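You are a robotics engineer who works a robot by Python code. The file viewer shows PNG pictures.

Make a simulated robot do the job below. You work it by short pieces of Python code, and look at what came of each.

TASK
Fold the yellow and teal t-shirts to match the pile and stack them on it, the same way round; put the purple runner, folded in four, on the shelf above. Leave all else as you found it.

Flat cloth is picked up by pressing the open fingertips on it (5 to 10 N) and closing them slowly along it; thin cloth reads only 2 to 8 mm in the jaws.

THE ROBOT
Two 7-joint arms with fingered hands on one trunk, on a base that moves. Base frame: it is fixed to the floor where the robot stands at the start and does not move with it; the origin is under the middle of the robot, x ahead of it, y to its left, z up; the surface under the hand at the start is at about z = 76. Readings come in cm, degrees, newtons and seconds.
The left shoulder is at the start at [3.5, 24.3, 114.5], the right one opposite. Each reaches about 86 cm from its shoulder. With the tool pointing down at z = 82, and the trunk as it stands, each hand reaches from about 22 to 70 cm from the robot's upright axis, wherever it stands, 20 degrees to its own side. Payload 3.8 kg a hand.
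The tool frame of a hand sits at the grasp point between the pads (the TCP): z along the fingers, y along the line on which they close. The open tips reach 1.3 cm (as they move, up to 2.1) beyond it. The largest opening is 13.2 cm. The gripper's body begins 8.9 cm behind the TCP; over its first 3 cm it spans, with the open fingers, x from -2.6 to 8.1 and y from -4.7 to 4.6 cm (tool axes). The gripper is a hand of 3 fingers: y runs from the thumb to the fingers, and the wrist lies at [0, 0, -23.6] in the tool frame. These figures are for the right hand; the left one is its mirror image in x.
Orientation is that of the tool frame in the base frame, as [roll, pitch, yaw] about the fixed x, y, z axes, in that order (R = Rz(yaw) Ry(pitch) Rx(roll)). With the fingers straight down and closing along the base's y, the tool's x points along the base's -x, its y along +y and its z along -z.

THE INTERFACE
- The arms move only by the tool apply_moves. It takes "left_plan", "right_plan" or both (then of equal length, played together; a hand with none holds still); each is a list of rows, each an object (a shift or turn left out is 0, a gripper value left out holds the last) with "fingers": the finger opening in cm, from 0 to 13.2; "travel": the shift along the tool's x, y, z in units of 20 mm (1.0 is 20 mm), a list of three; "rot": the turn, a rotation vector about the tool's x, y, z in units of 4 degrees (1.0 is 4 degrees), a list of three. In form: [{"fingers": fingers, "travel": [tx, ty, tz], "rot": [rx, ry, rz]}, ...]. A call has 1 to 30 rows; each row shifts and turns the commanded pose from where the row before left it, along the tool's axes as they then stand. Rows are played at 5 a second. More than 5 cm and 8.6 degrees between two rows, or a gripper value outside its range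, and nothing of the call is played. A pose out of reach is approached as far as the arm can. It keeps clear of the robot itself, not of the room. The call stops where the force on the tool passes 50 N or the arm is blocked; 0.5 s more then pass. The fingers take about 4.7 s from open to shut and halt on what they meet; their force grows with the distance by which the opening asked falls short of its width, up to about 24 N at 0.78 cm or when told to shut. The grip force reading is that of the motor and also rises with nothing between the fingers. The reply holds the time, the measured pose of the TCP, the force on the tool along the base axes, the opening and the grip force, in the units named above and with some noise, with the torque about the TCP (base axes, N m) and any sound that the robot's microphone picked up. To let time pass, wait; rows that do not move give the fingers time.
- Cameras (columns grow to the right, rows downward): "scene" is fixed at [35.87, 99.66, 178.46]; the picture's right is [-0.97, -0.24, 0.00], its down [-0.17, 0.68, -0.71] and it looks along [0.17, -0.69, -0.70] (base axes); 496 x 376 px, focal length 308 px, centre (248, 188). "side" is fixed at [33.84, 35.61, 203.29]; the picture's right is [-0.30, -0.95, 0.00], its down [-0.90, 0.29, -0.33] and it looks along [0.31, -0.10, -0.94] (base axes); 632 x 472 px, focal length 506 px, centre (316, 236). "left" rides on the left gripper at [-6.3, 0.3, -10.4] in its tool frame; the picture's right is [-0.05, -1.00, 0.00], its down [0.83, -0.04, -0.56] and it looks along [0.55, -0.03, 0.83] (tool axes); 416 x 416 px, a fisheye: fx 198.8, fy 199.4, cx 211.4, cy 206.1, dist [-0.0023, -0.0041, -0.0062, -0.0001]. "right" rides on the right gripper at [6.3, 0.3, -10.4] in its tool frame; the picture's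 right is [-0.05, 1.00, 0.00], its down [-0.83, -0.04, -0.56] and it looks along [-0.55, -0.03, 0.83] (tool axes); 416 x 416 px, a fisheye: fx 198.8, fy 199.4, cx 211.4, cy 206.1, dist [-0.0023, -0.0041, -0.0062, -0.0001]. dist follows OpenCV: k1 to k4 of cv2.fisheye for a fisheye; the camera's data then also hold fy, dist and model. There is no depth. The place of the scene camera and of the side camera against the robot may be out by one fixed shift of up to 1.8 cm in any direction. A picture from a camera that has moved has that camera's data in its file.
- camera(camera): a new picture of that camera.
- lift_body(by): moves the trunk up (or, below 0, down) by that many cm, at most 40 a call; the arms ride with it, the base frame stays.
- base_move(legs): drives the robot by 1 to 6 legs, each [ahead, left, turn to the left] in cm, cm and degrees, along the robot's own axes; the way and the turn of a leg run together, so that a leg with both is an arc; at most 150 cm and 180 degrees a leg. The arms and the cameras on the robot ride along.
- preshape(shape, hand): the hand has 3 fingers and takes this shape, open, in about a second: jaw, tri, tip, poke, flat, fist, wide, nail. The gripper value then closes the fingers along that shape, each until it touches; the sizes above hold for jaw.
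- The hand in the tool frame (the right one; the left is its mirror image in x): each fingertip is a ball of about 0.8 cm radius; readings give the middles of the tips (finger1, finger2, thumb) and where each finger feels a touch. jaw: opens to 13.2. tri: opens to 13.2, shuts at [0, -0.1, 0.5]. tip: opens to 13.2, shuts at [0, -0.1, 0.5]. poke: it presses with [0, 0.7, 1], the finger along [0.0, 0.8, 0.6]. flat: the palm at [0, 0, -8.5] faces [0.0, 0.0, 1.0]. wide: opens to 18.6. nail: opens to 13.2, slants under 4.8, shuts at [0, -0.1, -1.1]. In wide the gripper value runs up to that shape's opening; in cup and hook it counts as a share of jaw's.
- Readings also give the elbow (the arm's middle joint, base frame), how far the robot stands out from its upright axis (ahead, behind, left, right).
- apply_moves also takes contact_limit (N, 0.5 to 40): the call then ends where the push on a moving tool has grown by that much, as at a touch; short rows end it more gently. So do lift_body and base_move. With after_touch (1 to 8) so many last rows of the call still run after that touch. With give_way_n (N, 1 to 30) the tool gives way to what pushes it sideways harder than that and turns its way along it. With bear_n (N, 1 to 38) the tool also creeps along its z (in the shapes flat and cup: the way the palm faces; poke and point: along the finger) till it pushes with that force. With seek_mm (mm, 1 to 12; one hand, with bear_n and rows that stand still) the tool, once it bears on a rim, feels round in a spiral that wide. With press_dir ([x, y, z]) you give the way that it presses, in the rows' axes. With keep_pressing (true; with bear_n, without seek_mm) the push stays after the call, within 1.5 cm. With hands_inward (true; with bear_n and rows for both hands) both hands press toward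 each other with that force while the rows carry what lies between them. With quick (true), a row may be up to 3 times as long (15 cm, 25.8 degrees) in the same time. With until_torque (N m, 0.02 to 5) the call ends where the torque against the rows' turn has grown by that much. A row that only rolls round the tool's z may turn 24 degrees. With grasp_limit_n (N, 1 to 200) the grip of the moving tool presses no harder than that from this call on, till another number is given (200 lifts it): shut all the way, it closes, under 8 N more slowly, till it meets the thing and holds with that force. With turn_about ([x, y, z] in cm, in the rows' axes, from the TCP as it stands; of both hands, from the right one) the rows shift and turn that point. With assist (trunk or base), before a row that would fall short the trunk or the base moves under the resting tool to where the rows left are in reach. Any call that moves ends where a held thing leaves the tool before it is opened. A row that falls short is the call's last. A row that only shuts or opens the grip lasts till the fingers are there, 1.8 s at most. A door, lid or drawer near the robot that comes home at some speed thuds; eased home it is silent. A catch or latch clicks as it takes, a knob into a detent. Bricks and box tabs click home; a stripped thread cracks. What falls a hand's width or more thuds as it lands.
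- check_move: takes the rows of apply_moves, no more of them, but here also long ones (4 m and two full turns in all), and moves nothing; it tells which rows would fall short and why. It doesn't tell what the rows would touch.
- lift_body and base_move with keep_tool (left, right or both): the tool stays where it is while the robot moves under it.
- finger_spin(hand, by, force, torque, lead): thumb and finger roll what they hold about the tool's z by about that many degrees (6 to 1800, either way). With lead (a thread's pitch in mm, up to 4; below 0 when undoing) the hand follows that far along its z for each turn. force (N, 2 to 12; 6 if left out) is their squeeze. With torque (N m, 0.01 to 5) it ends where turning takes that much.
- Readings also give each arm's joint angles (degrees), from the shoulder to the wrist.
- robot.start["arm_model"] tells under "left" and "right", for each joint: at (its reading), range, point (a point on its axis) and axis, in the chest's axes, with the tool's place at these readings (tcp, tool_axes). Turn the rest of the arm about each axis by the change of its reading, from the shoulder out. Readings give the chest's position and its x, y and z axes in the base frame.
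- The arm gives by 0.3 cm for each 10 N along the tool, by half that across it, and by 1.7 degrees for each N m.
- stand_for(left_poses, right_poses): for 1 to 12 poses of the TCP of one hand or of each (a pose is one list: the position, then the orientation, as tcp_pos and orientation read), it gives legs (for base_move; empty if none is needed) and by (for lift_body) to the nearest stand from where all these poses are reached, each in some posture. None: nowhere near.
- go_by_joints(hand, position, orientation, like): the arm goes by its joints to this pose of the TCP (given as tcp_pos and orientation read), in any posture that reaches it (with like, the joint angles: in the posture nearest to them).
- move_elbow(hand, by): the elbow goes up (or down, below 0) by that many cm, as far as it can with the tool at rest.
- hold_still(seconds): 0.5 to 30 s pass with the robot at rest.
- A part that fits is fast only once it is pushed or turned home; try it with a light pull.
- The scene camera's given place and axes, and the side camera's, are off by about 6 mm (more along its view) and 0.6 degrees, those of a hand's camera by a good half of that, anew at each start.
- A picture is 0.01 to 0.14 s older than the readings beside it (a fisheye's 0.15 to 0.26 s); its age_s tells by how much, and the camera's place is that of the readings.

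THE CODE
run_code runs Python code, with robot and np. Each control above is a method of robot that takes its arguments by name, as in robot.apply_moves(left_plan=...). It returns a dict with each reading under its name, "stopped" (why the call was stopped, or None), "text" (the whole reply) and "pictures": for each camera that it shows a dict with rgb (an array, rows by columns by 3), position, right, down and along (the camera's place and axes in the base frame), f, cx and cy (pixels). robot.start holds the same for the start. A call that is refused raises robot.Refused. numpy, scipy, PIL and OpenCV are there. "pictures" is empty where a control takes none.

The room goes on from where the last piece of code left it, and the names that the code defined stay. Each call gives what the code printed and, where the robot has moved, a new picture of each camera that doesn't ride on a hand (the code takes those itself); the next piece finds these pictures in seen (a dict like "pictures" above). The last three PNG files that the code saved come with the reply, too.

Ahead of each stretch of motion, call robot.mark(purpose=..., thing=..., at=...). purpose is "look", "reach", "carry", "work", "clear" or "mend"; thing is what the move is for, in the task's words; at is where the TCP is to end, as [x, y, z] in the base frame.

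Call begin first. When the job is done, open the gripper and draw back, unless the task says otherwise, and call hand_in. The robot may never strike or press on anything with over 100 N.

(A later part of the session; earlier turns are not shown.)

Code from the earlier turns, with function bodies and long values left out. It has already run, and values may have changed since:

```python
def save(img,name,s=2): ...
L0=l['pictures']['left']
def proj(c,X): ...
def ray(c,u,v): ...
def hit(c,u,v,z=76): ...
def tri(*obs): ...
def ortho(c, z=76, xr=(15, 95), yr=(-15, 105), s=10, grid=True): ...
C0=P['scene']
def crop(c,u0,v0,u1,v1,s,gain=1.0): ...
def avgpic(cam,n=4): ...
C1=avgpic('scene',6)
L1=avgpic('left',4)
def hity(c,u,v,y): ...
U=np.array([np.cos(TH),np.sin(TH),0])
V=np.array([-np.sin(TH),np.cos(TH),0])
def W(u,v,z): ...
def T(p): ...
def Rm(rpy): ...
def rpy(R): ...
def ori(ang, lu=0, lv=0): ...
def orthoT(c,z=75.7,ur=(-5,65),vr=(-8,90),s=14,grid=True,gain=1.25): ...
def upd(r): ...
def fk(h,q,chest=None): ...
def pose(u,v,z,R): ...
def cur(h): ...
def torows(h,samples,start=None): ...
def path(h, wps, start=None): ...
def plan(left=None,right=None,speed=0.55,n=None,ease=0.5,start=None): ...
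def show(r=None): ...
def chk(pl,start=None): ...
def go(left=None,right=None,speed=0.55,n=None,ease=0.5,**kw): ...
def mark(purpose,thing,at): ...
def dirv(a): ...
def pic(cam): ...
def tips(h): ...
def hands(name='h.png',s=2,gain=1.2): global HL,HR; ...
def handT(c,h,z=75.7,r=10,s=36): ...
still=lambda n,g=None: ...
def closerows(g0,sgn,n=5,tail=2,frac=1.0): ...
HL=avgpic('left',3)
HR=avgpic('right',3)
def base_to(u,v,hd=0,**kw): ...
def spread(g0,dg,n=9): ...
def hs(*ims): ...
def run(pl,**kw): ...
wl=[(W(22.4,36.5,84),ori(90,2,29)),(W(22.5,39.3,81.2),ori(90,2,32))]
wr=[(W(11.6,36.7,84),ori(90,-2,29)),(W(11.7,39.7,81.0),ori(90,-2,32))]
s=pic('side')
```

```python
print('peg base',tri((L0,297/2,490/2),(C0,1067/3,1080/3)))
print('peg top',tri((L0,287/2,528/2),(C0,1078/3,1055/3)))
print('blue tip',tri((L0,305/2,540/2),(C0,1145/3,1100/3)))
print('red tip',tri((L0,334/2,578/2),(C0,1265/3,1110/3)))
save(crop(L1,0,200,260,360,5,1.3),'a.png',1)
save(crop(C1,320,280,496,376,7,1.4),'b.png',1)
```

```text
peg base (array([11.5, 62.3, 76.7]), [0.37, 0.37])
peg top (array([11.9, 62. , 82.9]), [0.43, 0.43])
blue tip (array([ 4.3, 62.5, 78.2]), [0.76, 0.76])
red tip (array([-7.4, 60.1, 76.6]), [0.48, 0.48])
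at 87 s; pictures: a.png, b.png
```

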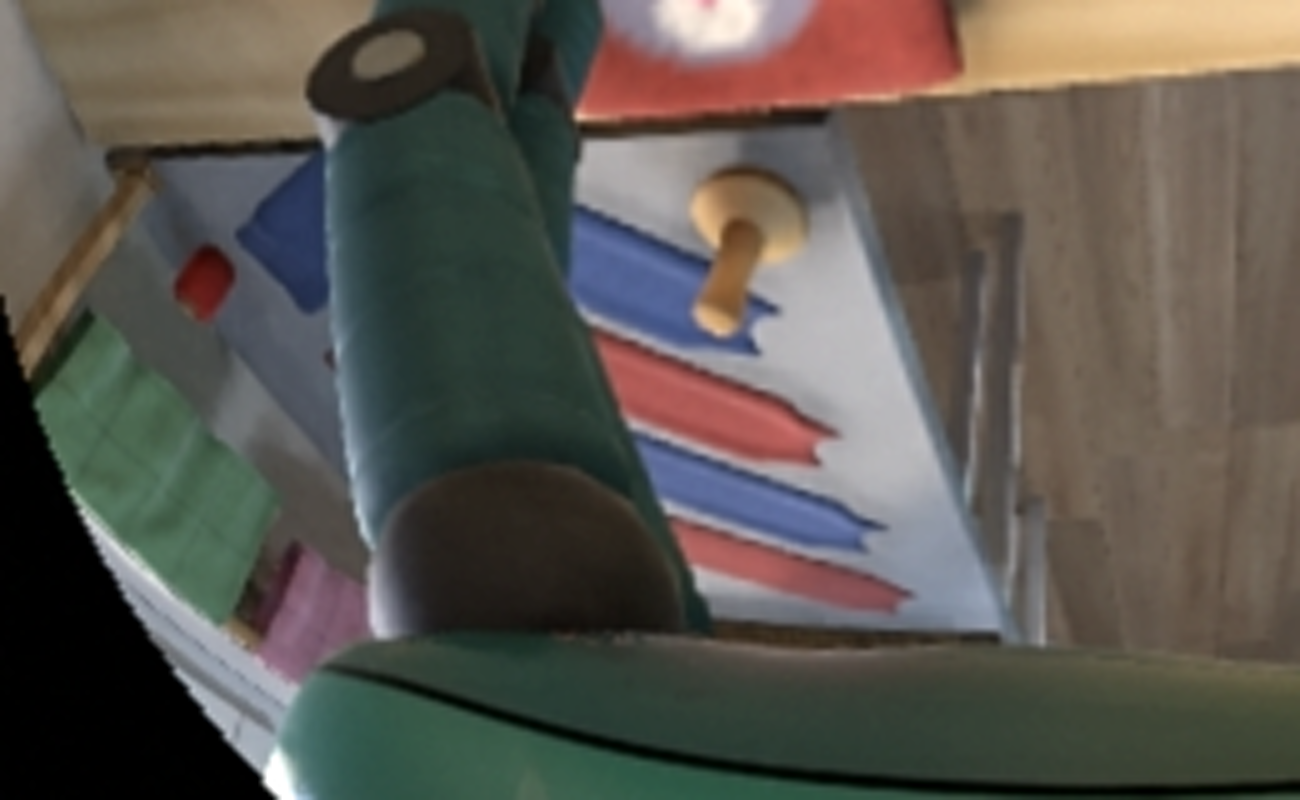

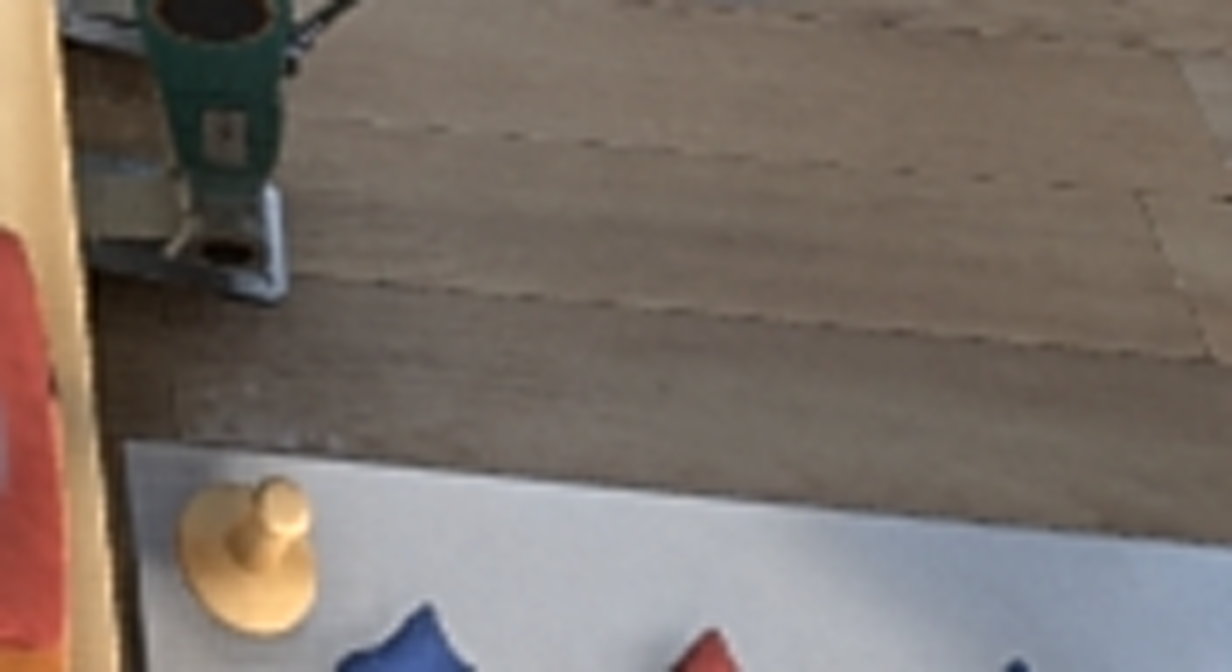

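```python
print(T(hit(C1,337.9,342.9,76)).round(1),T(hit(C1,496,358,76)).round(1),T([11.5,62.3,76.7]).round(1),T(hit(L1,1020/5,200+220/5,70)).round(1),T(hit(L1,1040/5,200+510/5,70)).round(1))
G3=4.5
mark('reach','yellow t-shirt',W(22.4,25.4,78))
r=go([(W(22.5,42,86.5),ori(90,2,6),G3),(W(22.4,30,86),ori(90,2,0),G3),(W(22.4,25.4,82.5),ori(90,2,0),G3)],[(W(11.6,42,86.5),ori(90,-2,6),G3),(W(11.3,30,86),ori(90,-2,0),G3),(W(11.2,25.4,82.5),ori(90,-2,0),G3)],n=12,ease=0.5)
show();hands()
s=pic('side');save(orthoT(s,z=76.8,ur=(-2,40),vr=(-3,85),s=16),'b.png',1)
save(hs(handT(HL,'left',z=77),handT(HR,'right',z=77)),'a.png',1)
```

```text
[-1.3 69.  76. ] [-48.6  68.6  76. ] [-6.2 73.4 76.7] [-13.8  61.1  70. ] [-46.7  63.8  70. ]
left uvz [22.4 25.4 82.5] ang 90 lean u 2 v -0 gap 4.54 grip 0.2 F [0.1, 0.0, 0.0] elb [ 10.  50. 117.] q [111, 14, -102, 63, -71, 67, -24]
right uvz [11.2 25.4 82.5] ang 90 lean u -2 v 0 gap 4.5 grip 0.0 F [-0.1, -0.2, 0.5] elb [  8.  -4. 113.] q [91, 49, -84, 119, 76, -78, 1]
t 90.0 stopped None base [-26.8  33.9] 0.0 chest [-26.   33.9 115.2]
at 90 s; pictures: scene, side, h.png, b.png, a.png
```

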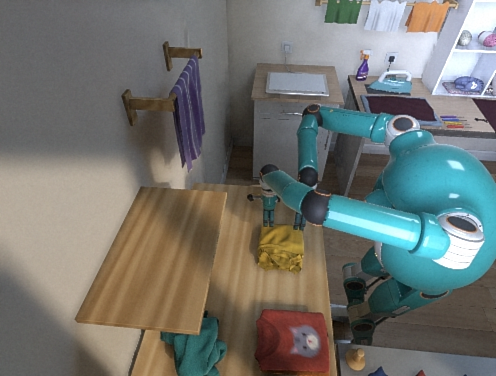

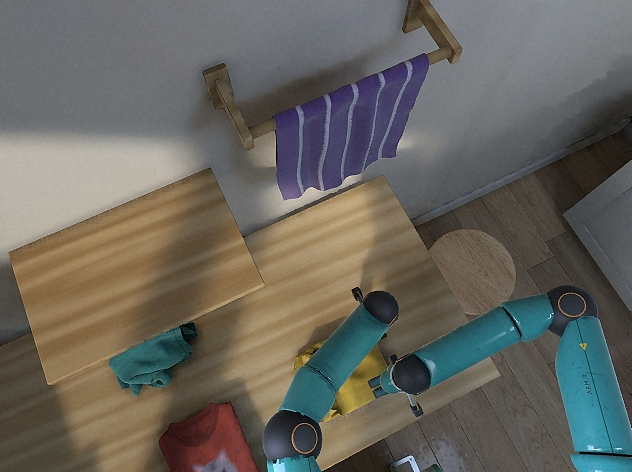

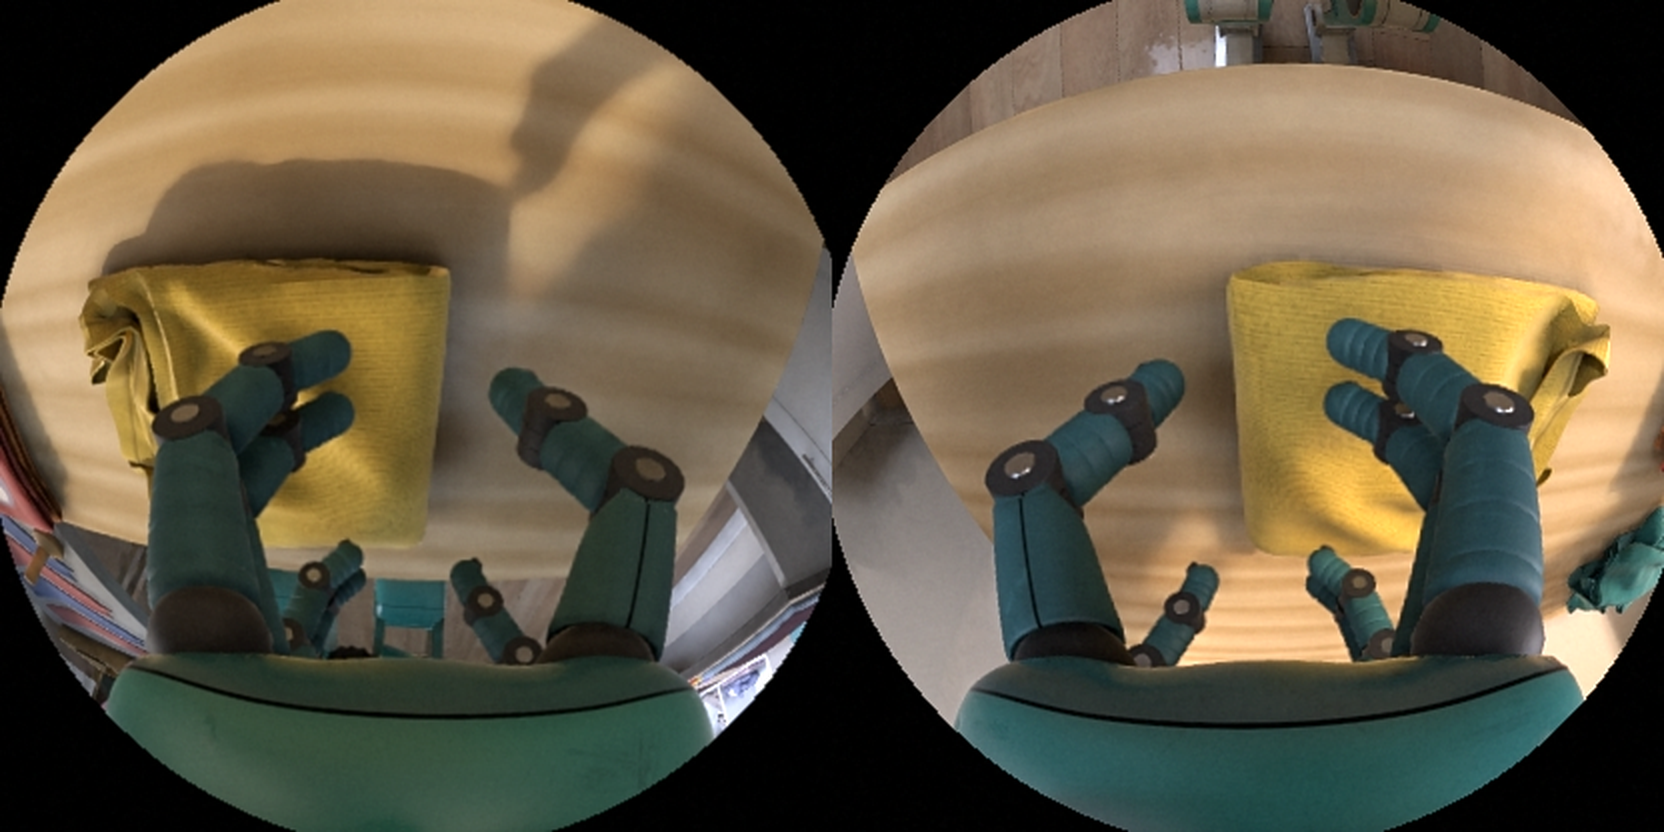

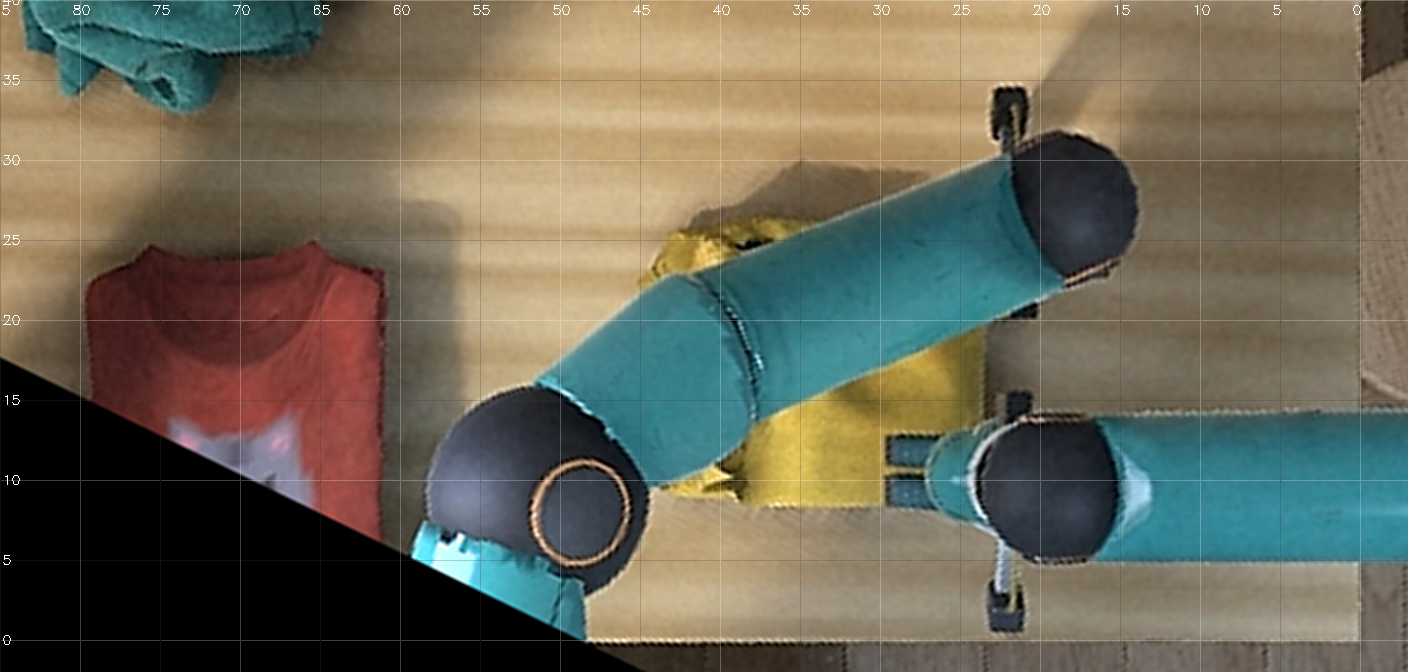

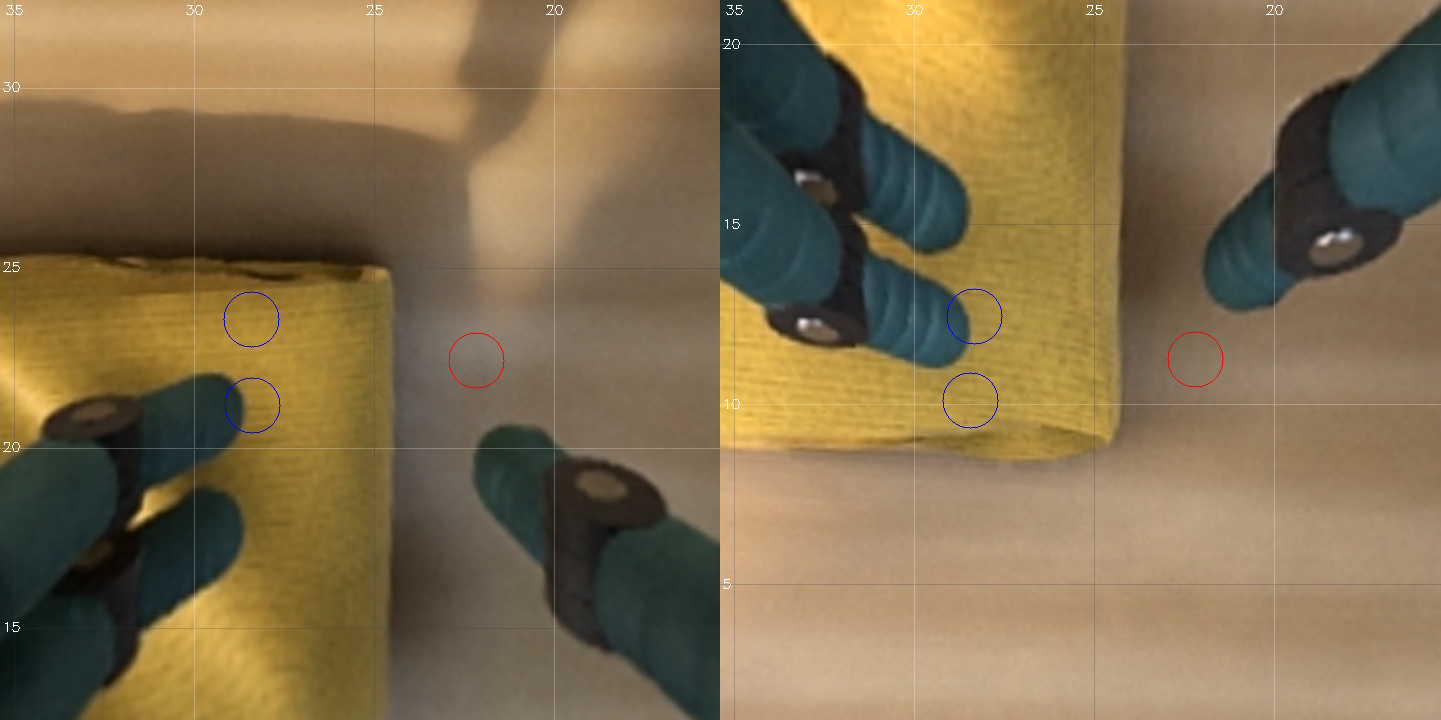

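```python
G3=4.0
mark('reach','yellow t-shirt',W(22.2,26.3,77.8))
r=go([(W(22.2,26.3,78.2),ori(90,2,-3),G3)],[(W(11.6,26.1,78.3),ori(90,-2,-3),G3)],n=6)
r=upd(robot.apply_moves(left_plan=still(5),right_plan=still(5),bear_n=7));show();hands('g.png')
r=upd(robot.apply_moves(left_plan=closerows(G3,1,n=7,frac=0.6),right_plan=closerows(G3,1,n=7,frac=0.6),bear_n=7))
show();hands()
```

```text
left uvz [22.1 26.3 78. ] ang 90 lean u 2 v -3 gap 4.0 grip 0.0 F [0.6, -0.4, 5.7] elb [  9.  48. 114.] q [107, 10, -105, 58, -73, 67, -24]
right uvz [11.6 26.2 78.1] ang 90 lean u -2 v -3 gap 4.03 grip 0.1 F [0.0, -0.7, 7.0] elb [  7.  -4. 110.] q [86, 48, -86, 115, 71, -72, -1]
t 93.1 stopped None base [-26.8  33.9] 0.0 chest [-26.   33.9 115.2]
left uvz [22.1 27.5 78. ] ang 90 lean u 2 v -3 gap 0.61 grip 24.0 F [-0.8, 0.1, 6.5] elb [ 10.  49. 115.] q [107, 12, -105, 61, -73, 66, -23]
right uvz [11.5 27.3 78.2] ang 90 lean u -2 v -3 gap 0.43 grip 24.2 F [0.5, 0.2, 6.9] elb [  7.  -3. 110.] q [86, 46, -86, 114, 71, -72, 0]
t 96.1 stopped None base [-26.8  33.9] 0.0 chest [-26.   33.9 115.2]
at 96 s; pictures: scene, side, g.png, h.png
```

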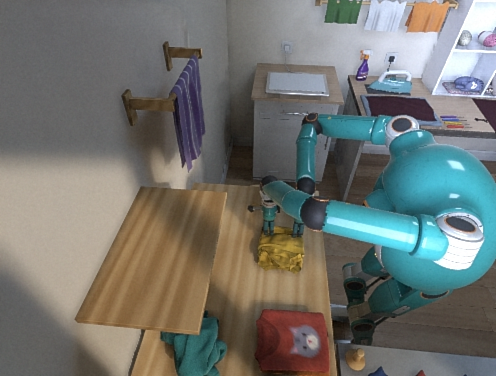

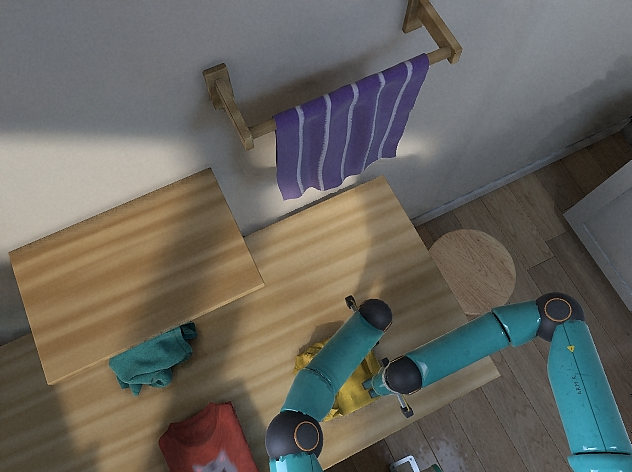

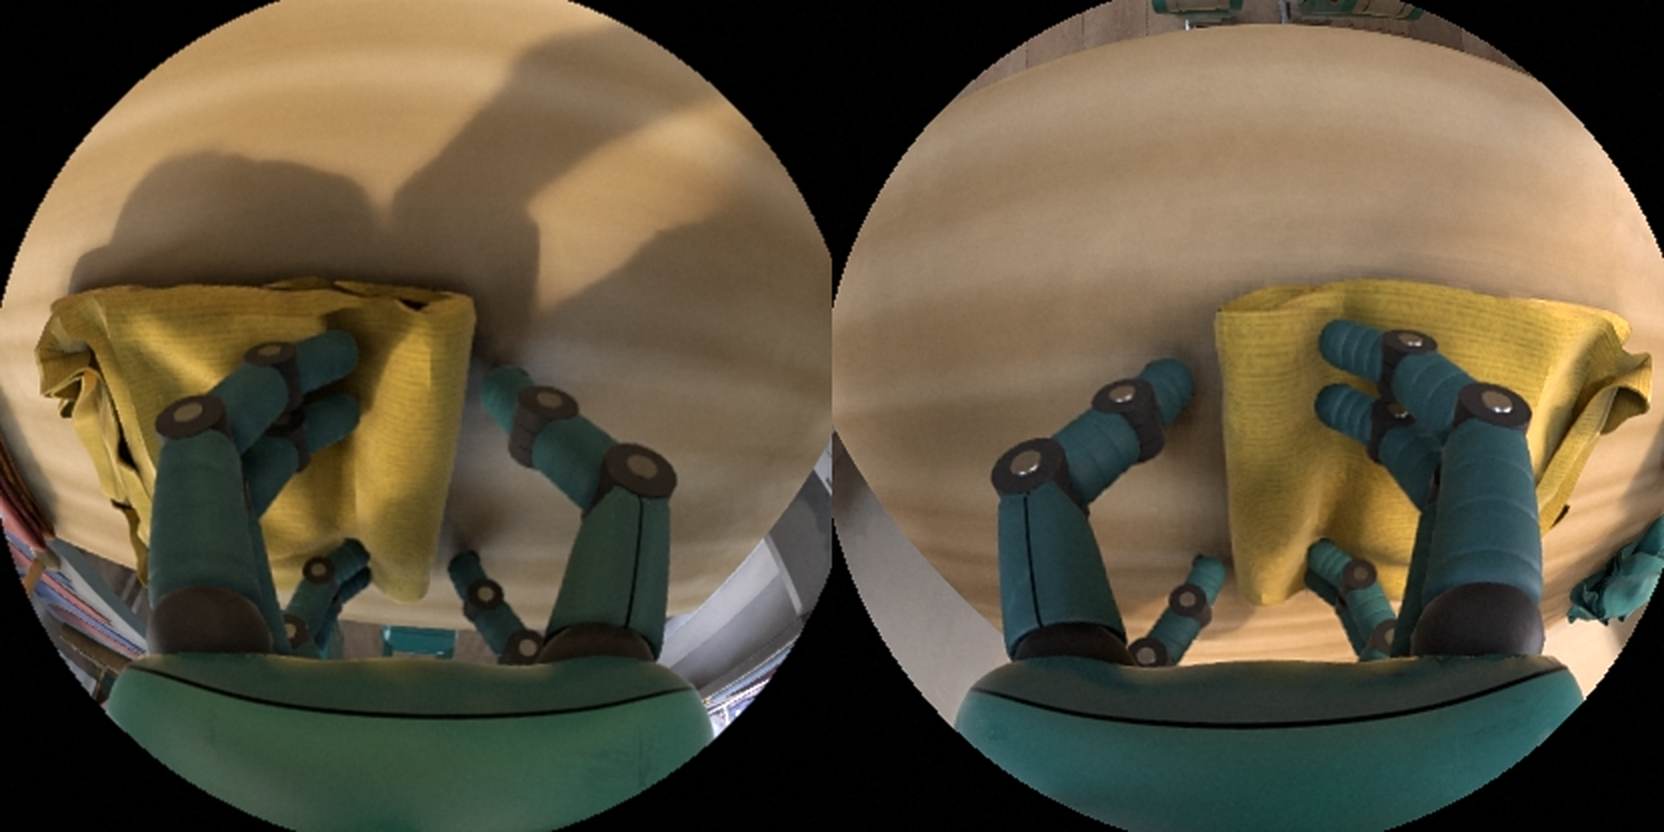

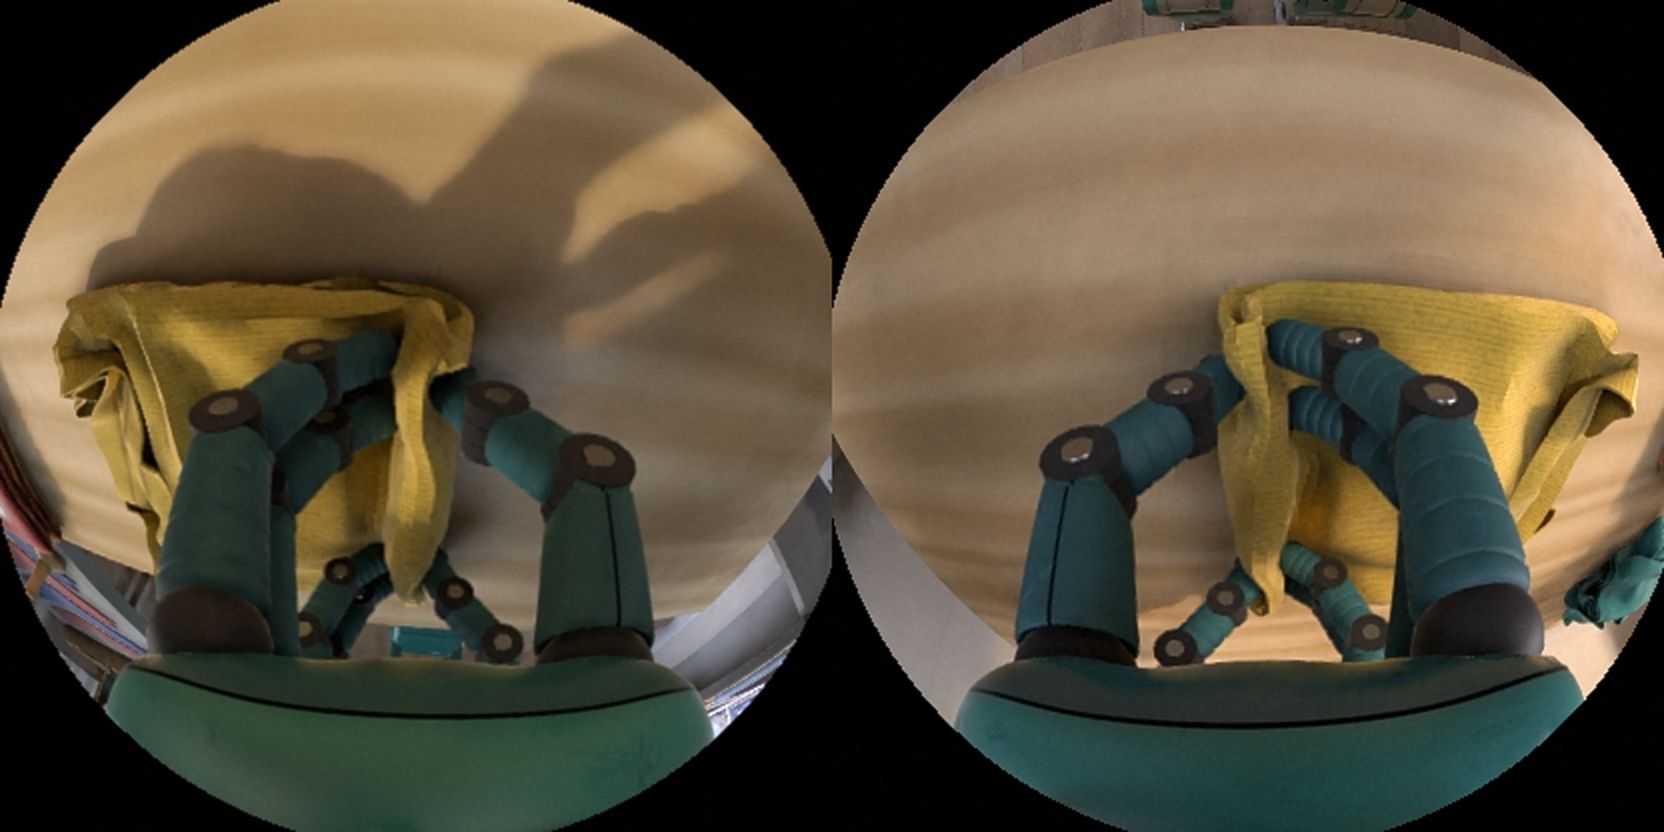

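```python
def pair(u,v,z,psi,lean=0,d=5.3,splay=2,g=None):
    e=dirv(psi);f=dirv(psi+90);c=W(u,v,z);out=[]
    for sg in(1,-1):
        lv=lean*f+sg*splay*e
        out.append((c+sg*d*e,ori(psi+90,lv@U,lv@V),g))
    return out
def pgo(ws,do=True,**kw):
    wl=[w[0] for w in ws];wr=[w[1] for w in ws]
    if not do: return chk(plan(wl,wr,**{k:v for k,v in kw.items() if k in('n','ease','speed')}))
    return go(wl,wr,**kw)
ws=[pair(16.8,29,82.5,0,-2),pair(16.8,33.5,90,0,0),pair(16.5,38,98,3,0),pair(15,39.5,103.5,25,0)]
pgo(ws,do=False,n=20)
mark('carry','yellow t-shirt',W(6,75.5,82))
r=pgo(ws,n=20,ease=0.6)
show();hands()
save(crop(pic('scene'),220,150,360,310,7,1.4),'a.png',1)
```

```text
every row is in reach
left fingertips at the last pose, as now bent (base frame): [[42.3, 36.5, 102.7], [40.3, 35.2, 102.7], [42.4, 34.2, 102.9]]
right fingertips at the last pose, as now bent (base frame): [[31.6, 29.1, 102.5], [33.4, 30.9, 102.8], [33.6, 28.4, 102.7]]
left uvz [ 19.9  41.9 103.1] ang 115 lean u 2 v 1 gap 0.5 grip 23.9 F [-0.6, -0.1, -0.2] elb [  5.  67. 132.] q [130, 52, -100, 96, -60, 77, -2]
right uvz [ 10.3  37.3 103.1] ang 115 lean u -1 v -1 gap 0.4 grip 23.9 F [0.3, 0.1, 0.0] elb [ 10.   7. 123.] q [112, 35, -66, 106, 101, -96, -18]
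t 101.5 stopped None base [-26.8  33.9] 0.0 chest [-25.9  33.9 115.2]
at 102 s; pictures: scene, side, h.png, a.png
```

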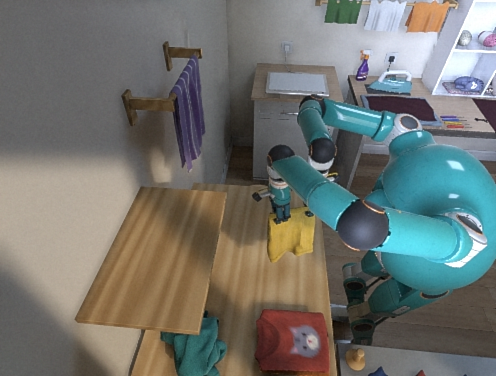

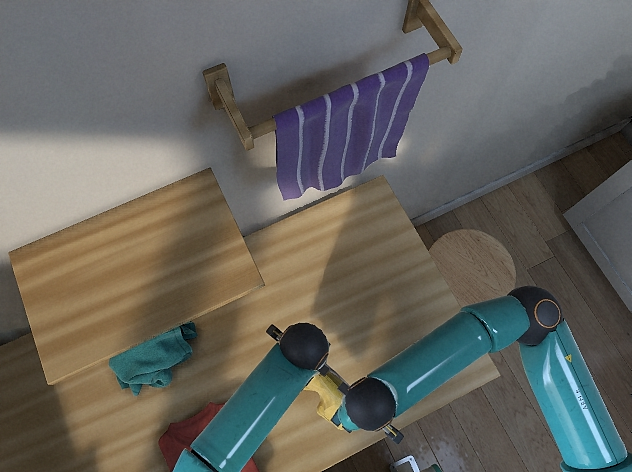

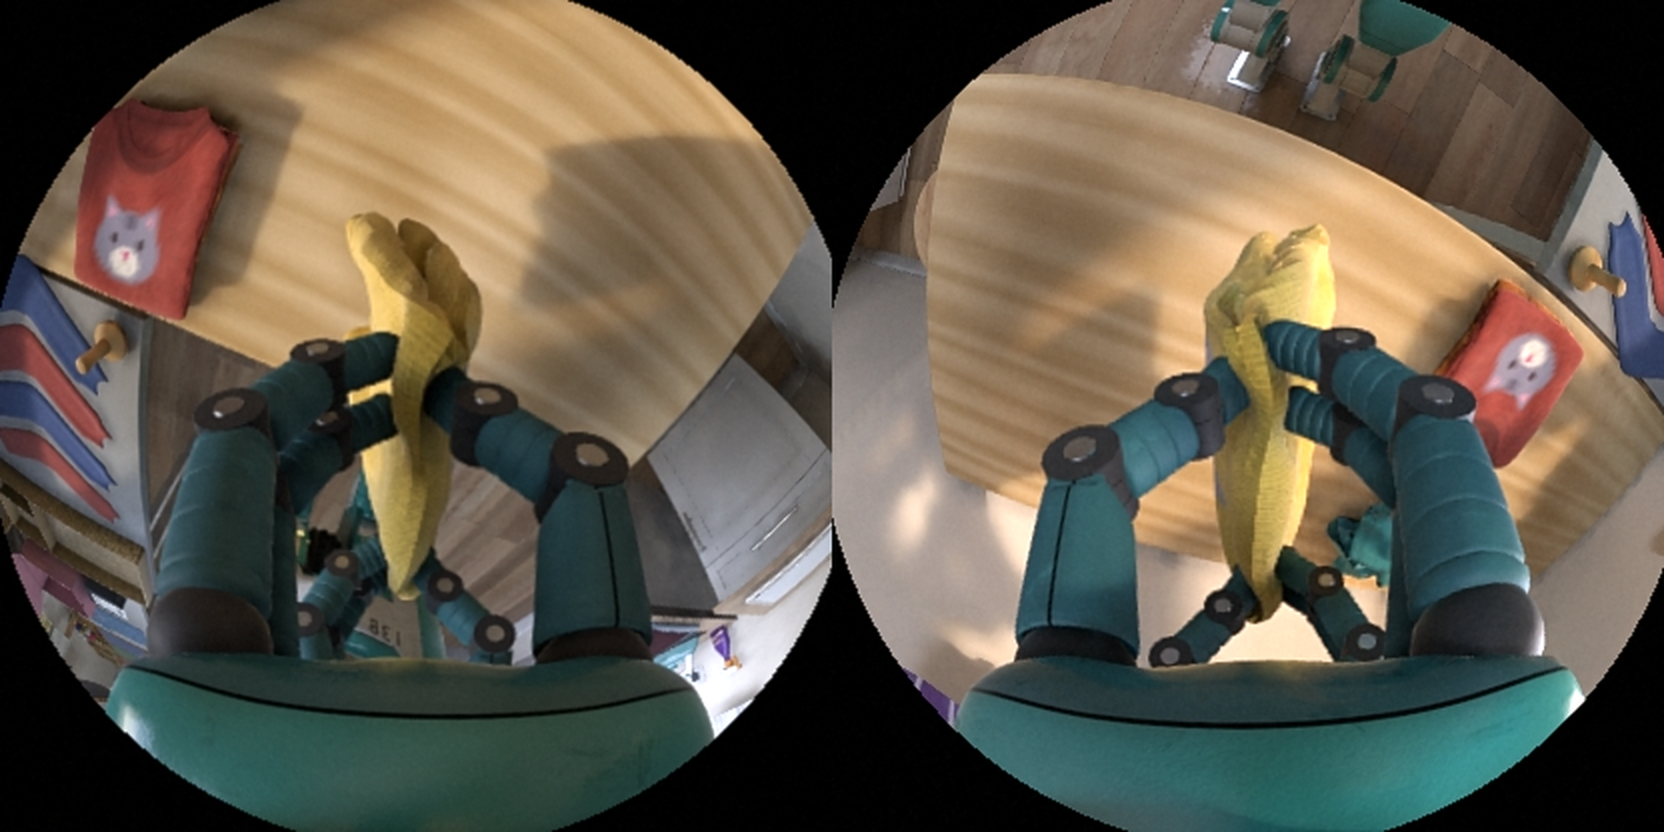

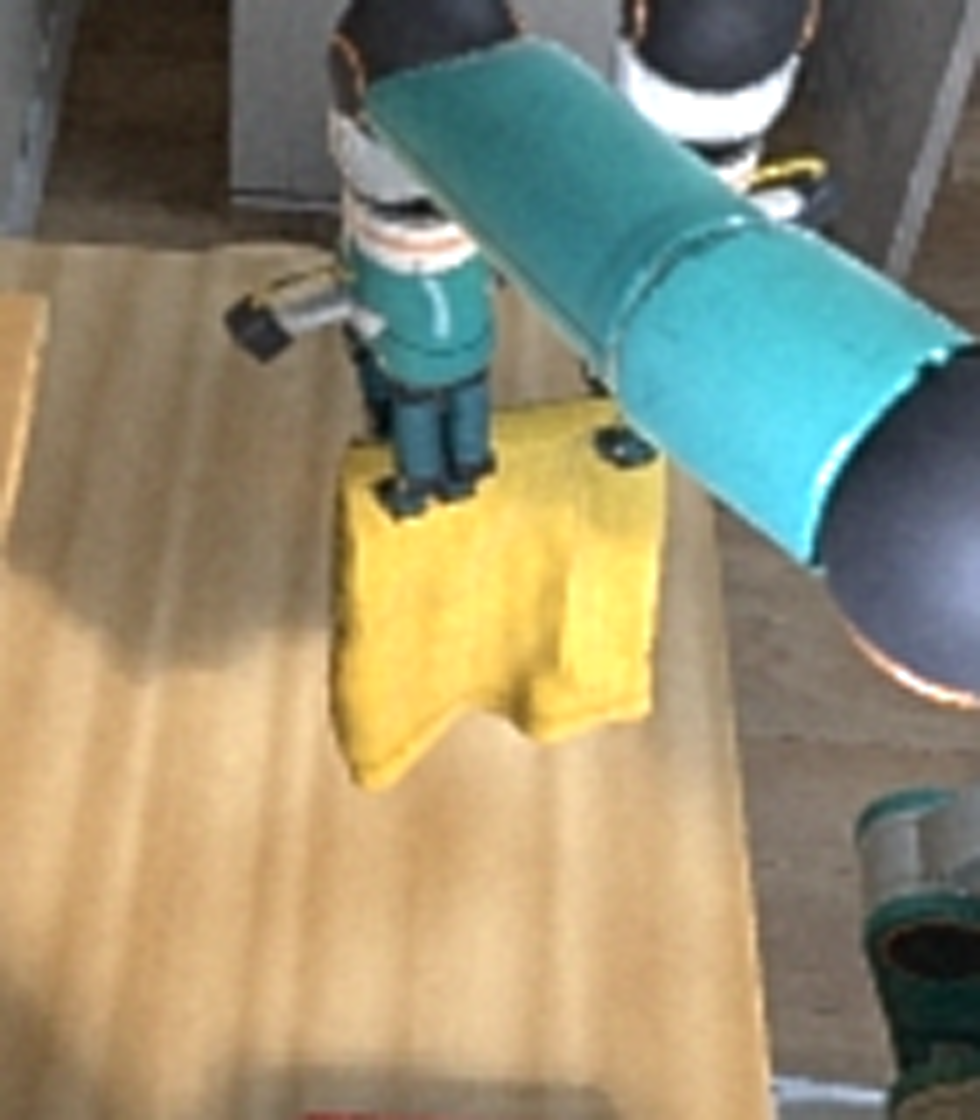

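```python
r=base_to(-24,38.5,36);show();hands()
save(hs(orthoT(HL,z=79,ur=(-8,32),vr=(52,90),s=18),orthoT(HR,z=79,ur=(-8,32),vr=(52,90),s=18)),'a.png',1)
save(crop(pic('scene'),220,200,400,376,6,1.4),'b.png',1)
```

```text
leg [ 4.2  3.6 36. ] None
left uvz [  9.4  72.2 103.1] ang 150 lean u 1 v 2 gap 0.47 grip 23.6 F [-0.1, -0.7, -0.2] elb [-17.  85. 132.] q [130, 52, -100, 96, -60, 77, -2]
right uvz [  4.2  63.  103.1] ang 150 lean u -1 v -1 gap 0.4 grip 24.0 F [0.3, 0.2, -0.1] elb [ 22.  39. 123.] q [112, 35, -66, 106, 101, -96, -18]
t 107.1 stopped None base [-24.1  38.6] 35.7 chest [-23.3  39.1 115.2]
at 108 s; pictures: scene, side, h.png, a.png, b.png
```

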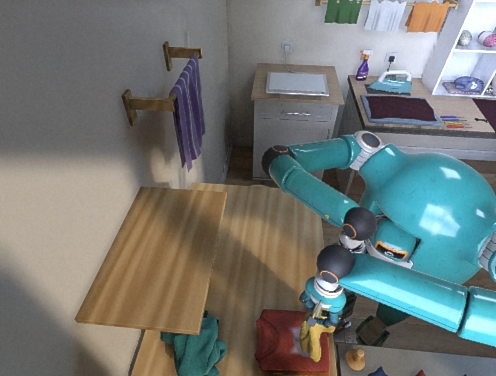

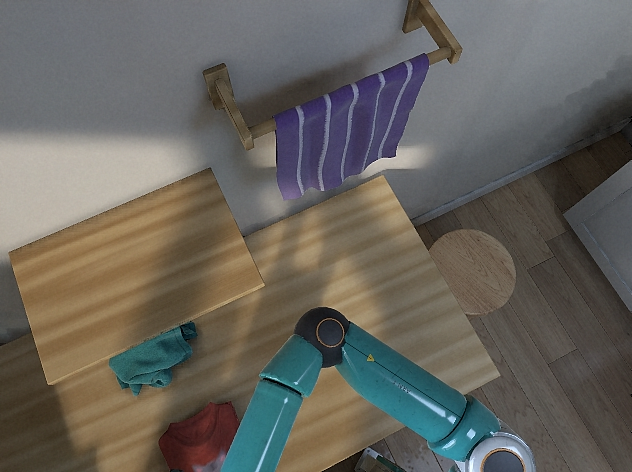

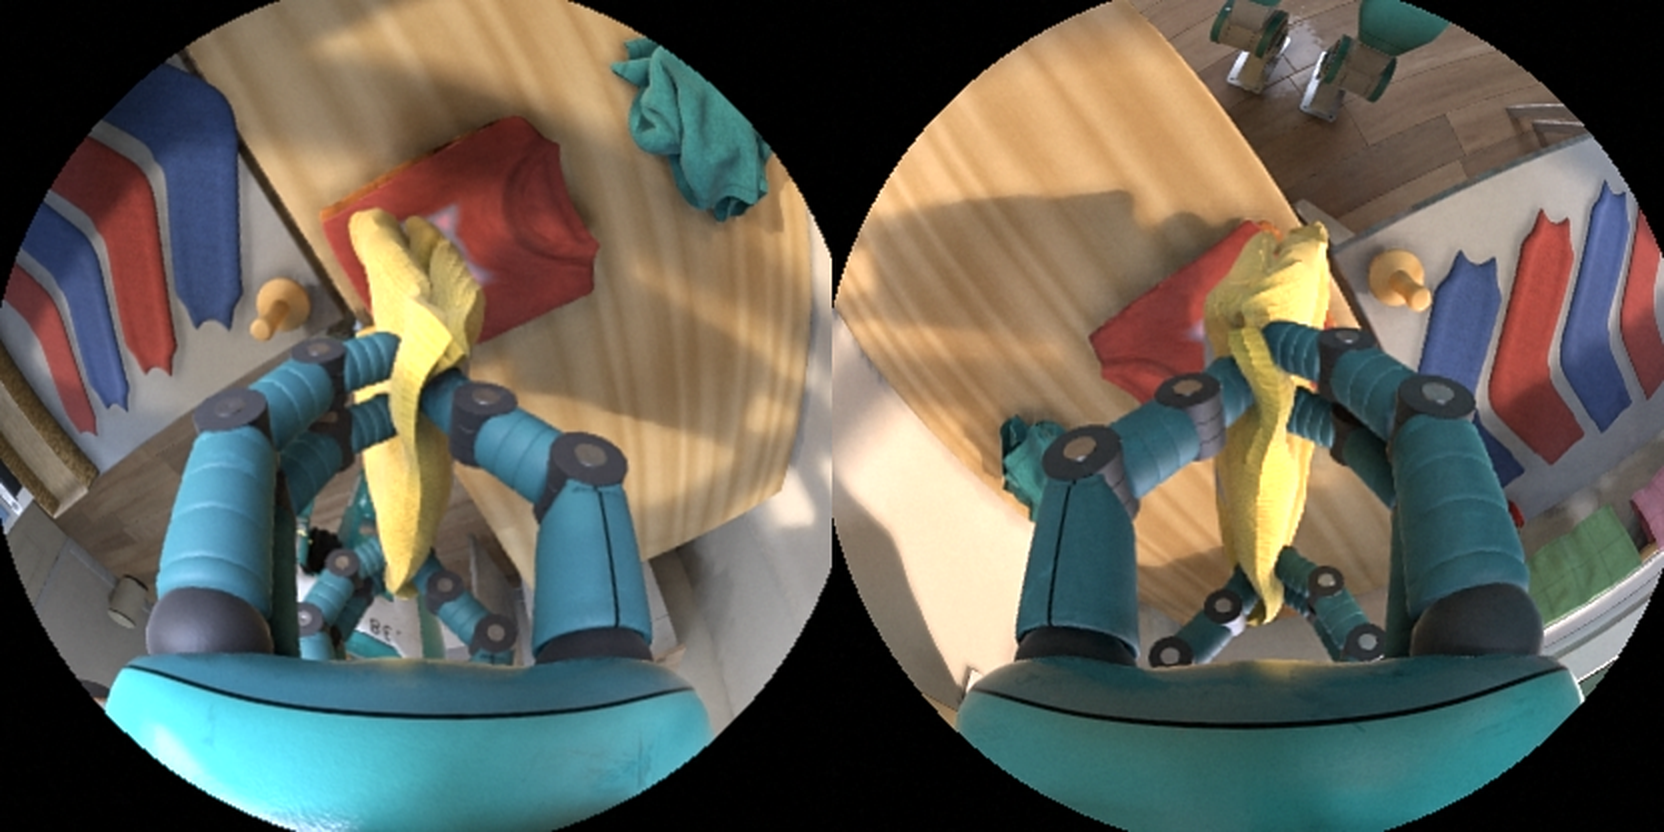

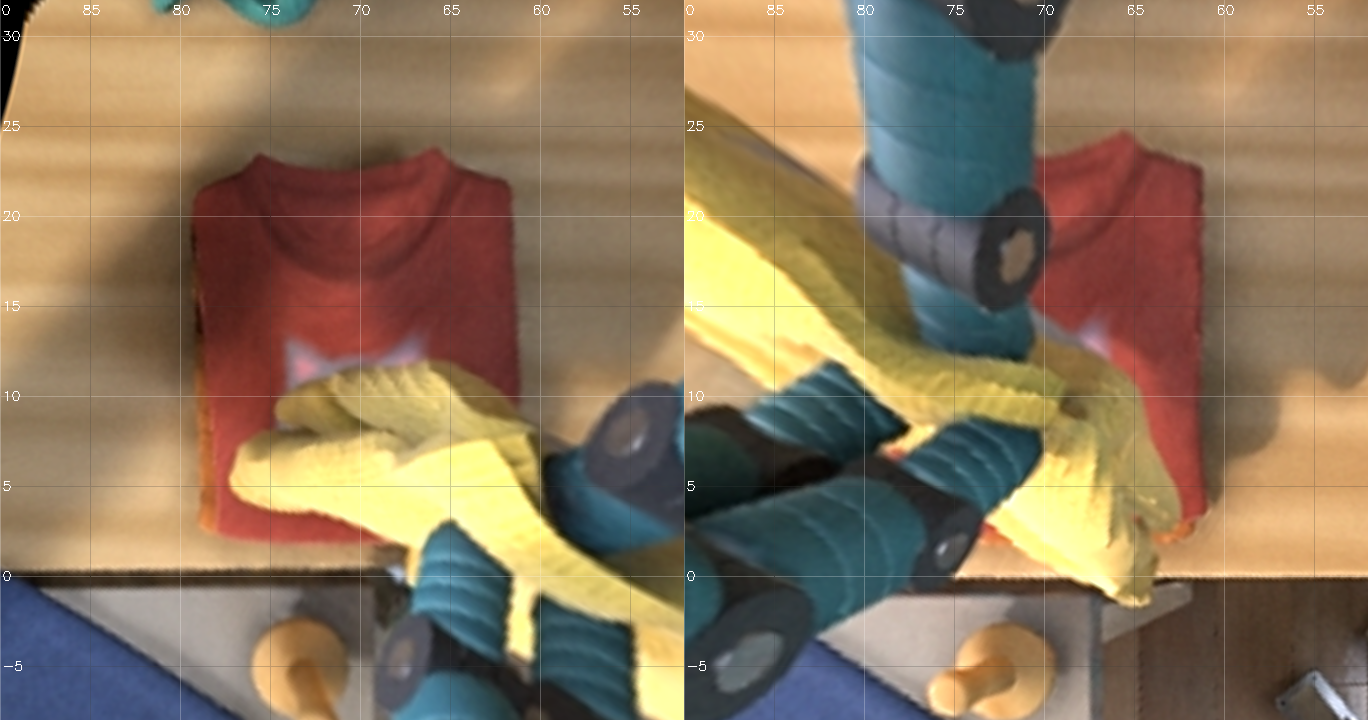

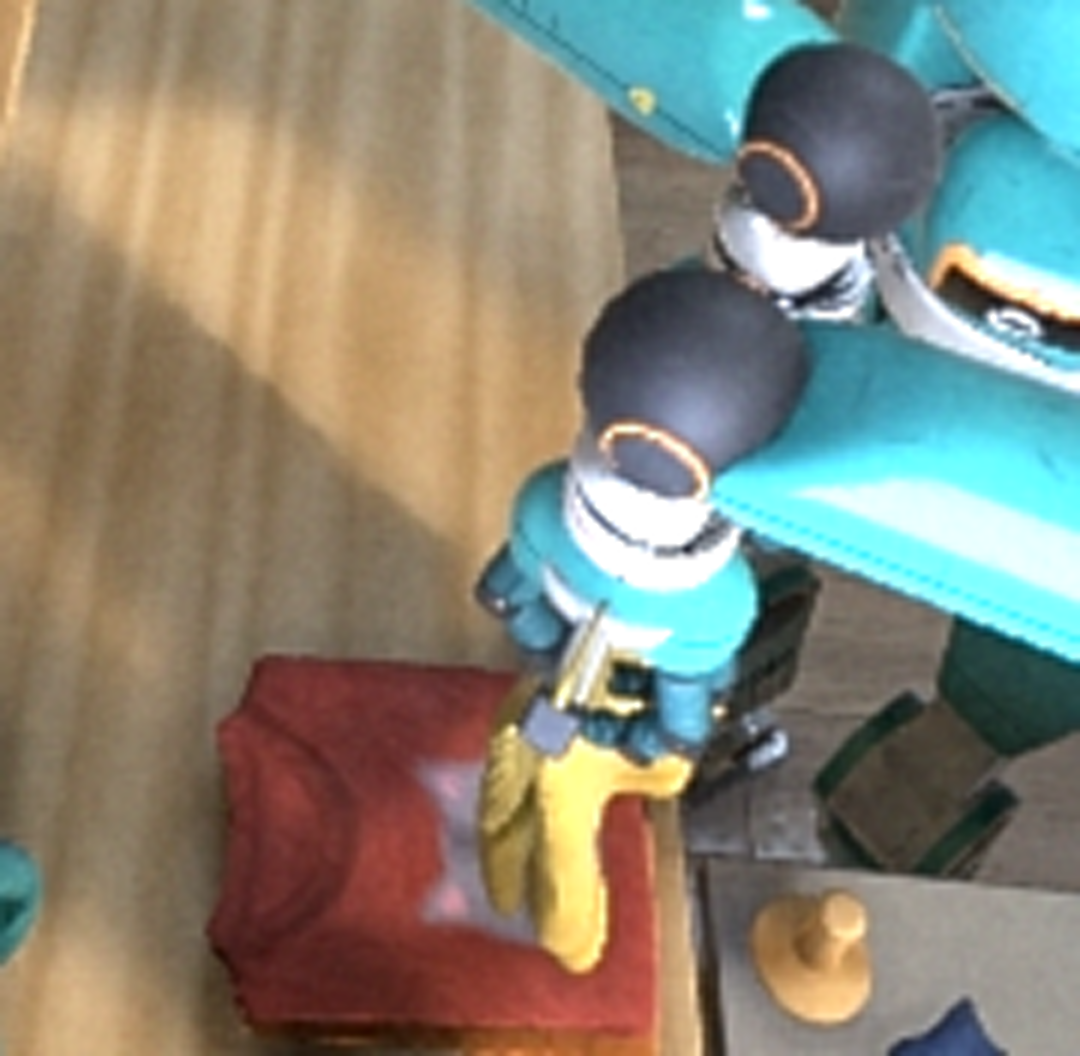

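```python
c=pic('scene')
x,e=tri((HL,185,106),(c,317.5,361.5));print(T(x),e)
x,e=tri((HL,204,110),(c,305,352));print(T(x),e)
x,e=tri((HR,(1322-832)/2,228/2),(c,335,329),(HL,322/2,400/2));print(T(x),e)
ws=[pair(20,70,103,82,8),pair(27,70,100.5,91,12),pair(25.5,70,98.3,91,15),pair(20,70,96,91,22),pair(13.5,70,91,91,28),pair(8.5,70,85.5,91,33),pair(6,70,82,91,35)]
pgo(ws,do=False,n=30)
```

```text
[ 6.68313216 76.74702434 81.7       ] [0.27, 0.27]
[ 9.62967909 74.79565015 82.2       ] [0.33, 0.33]
[-1.54395925 65.52851433 83.6       ] [1.6, 3.1, 3.01]
every row is in reach
left fingertips at the last pose, as now bent (base frame): [[22.3, 67.0, 80.9], [22.7, 64.6, 80.9], [23.9, 66.1, 82.1]]
right fingertips at the last pose, as now bent (base frame): [[24.8, 54.3, 80.9], [23.9, 56.6, 81.0], [25.7, 55.7, 82.2]]
at 108 s; pictures: scene, side
```

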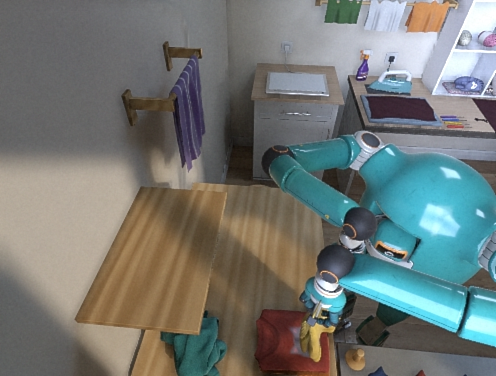

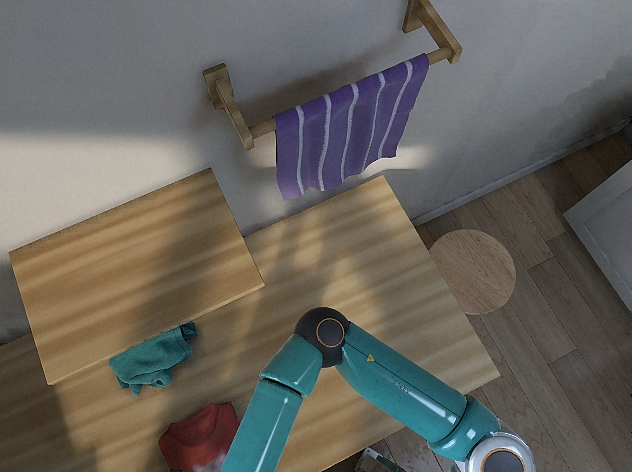

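```python
r=pgo([pair(18,69.7,103,80,8),pair(26,70.3,101.0,91,14)],n=12,ease=0.8)
show();hands()
c=pic('scene');save(crop(c,200,220,380,376,6,1.4),'b.png',1)
save(hs(orthoT(HL,z=79,ur=(0,40),vr=(52,90),s=18),orthoT(HR,z=79,ur=(0,40),vr=(52,90),s=18)),'a.png',1)
```

```text
left uvz [ 25.8  75.7 100.9] ang -179 lean u -14 v 2 gap 0.43 grip 24.4 F [-0.4, -0.3, 0.3] elb [ -9.  80. 127.] q [123, 35, -100, 63, -63, 67, 14]
right uvz [ 26.  65. 101.] ang -179 lean u -14 v -2 gap 0.36 grip 24.3 F [-0.1, 0.0, 0.2] elb [ 24.  34. 122.] q [109, 43, -72, 86, 84, -94, -79]
t 111.4 stopped None base [-24.1  38.6] 35.7 chest [-23.2  39.2 115.1]
at 112 s; pictures: scene, side, h.png, b.png, a.png
```

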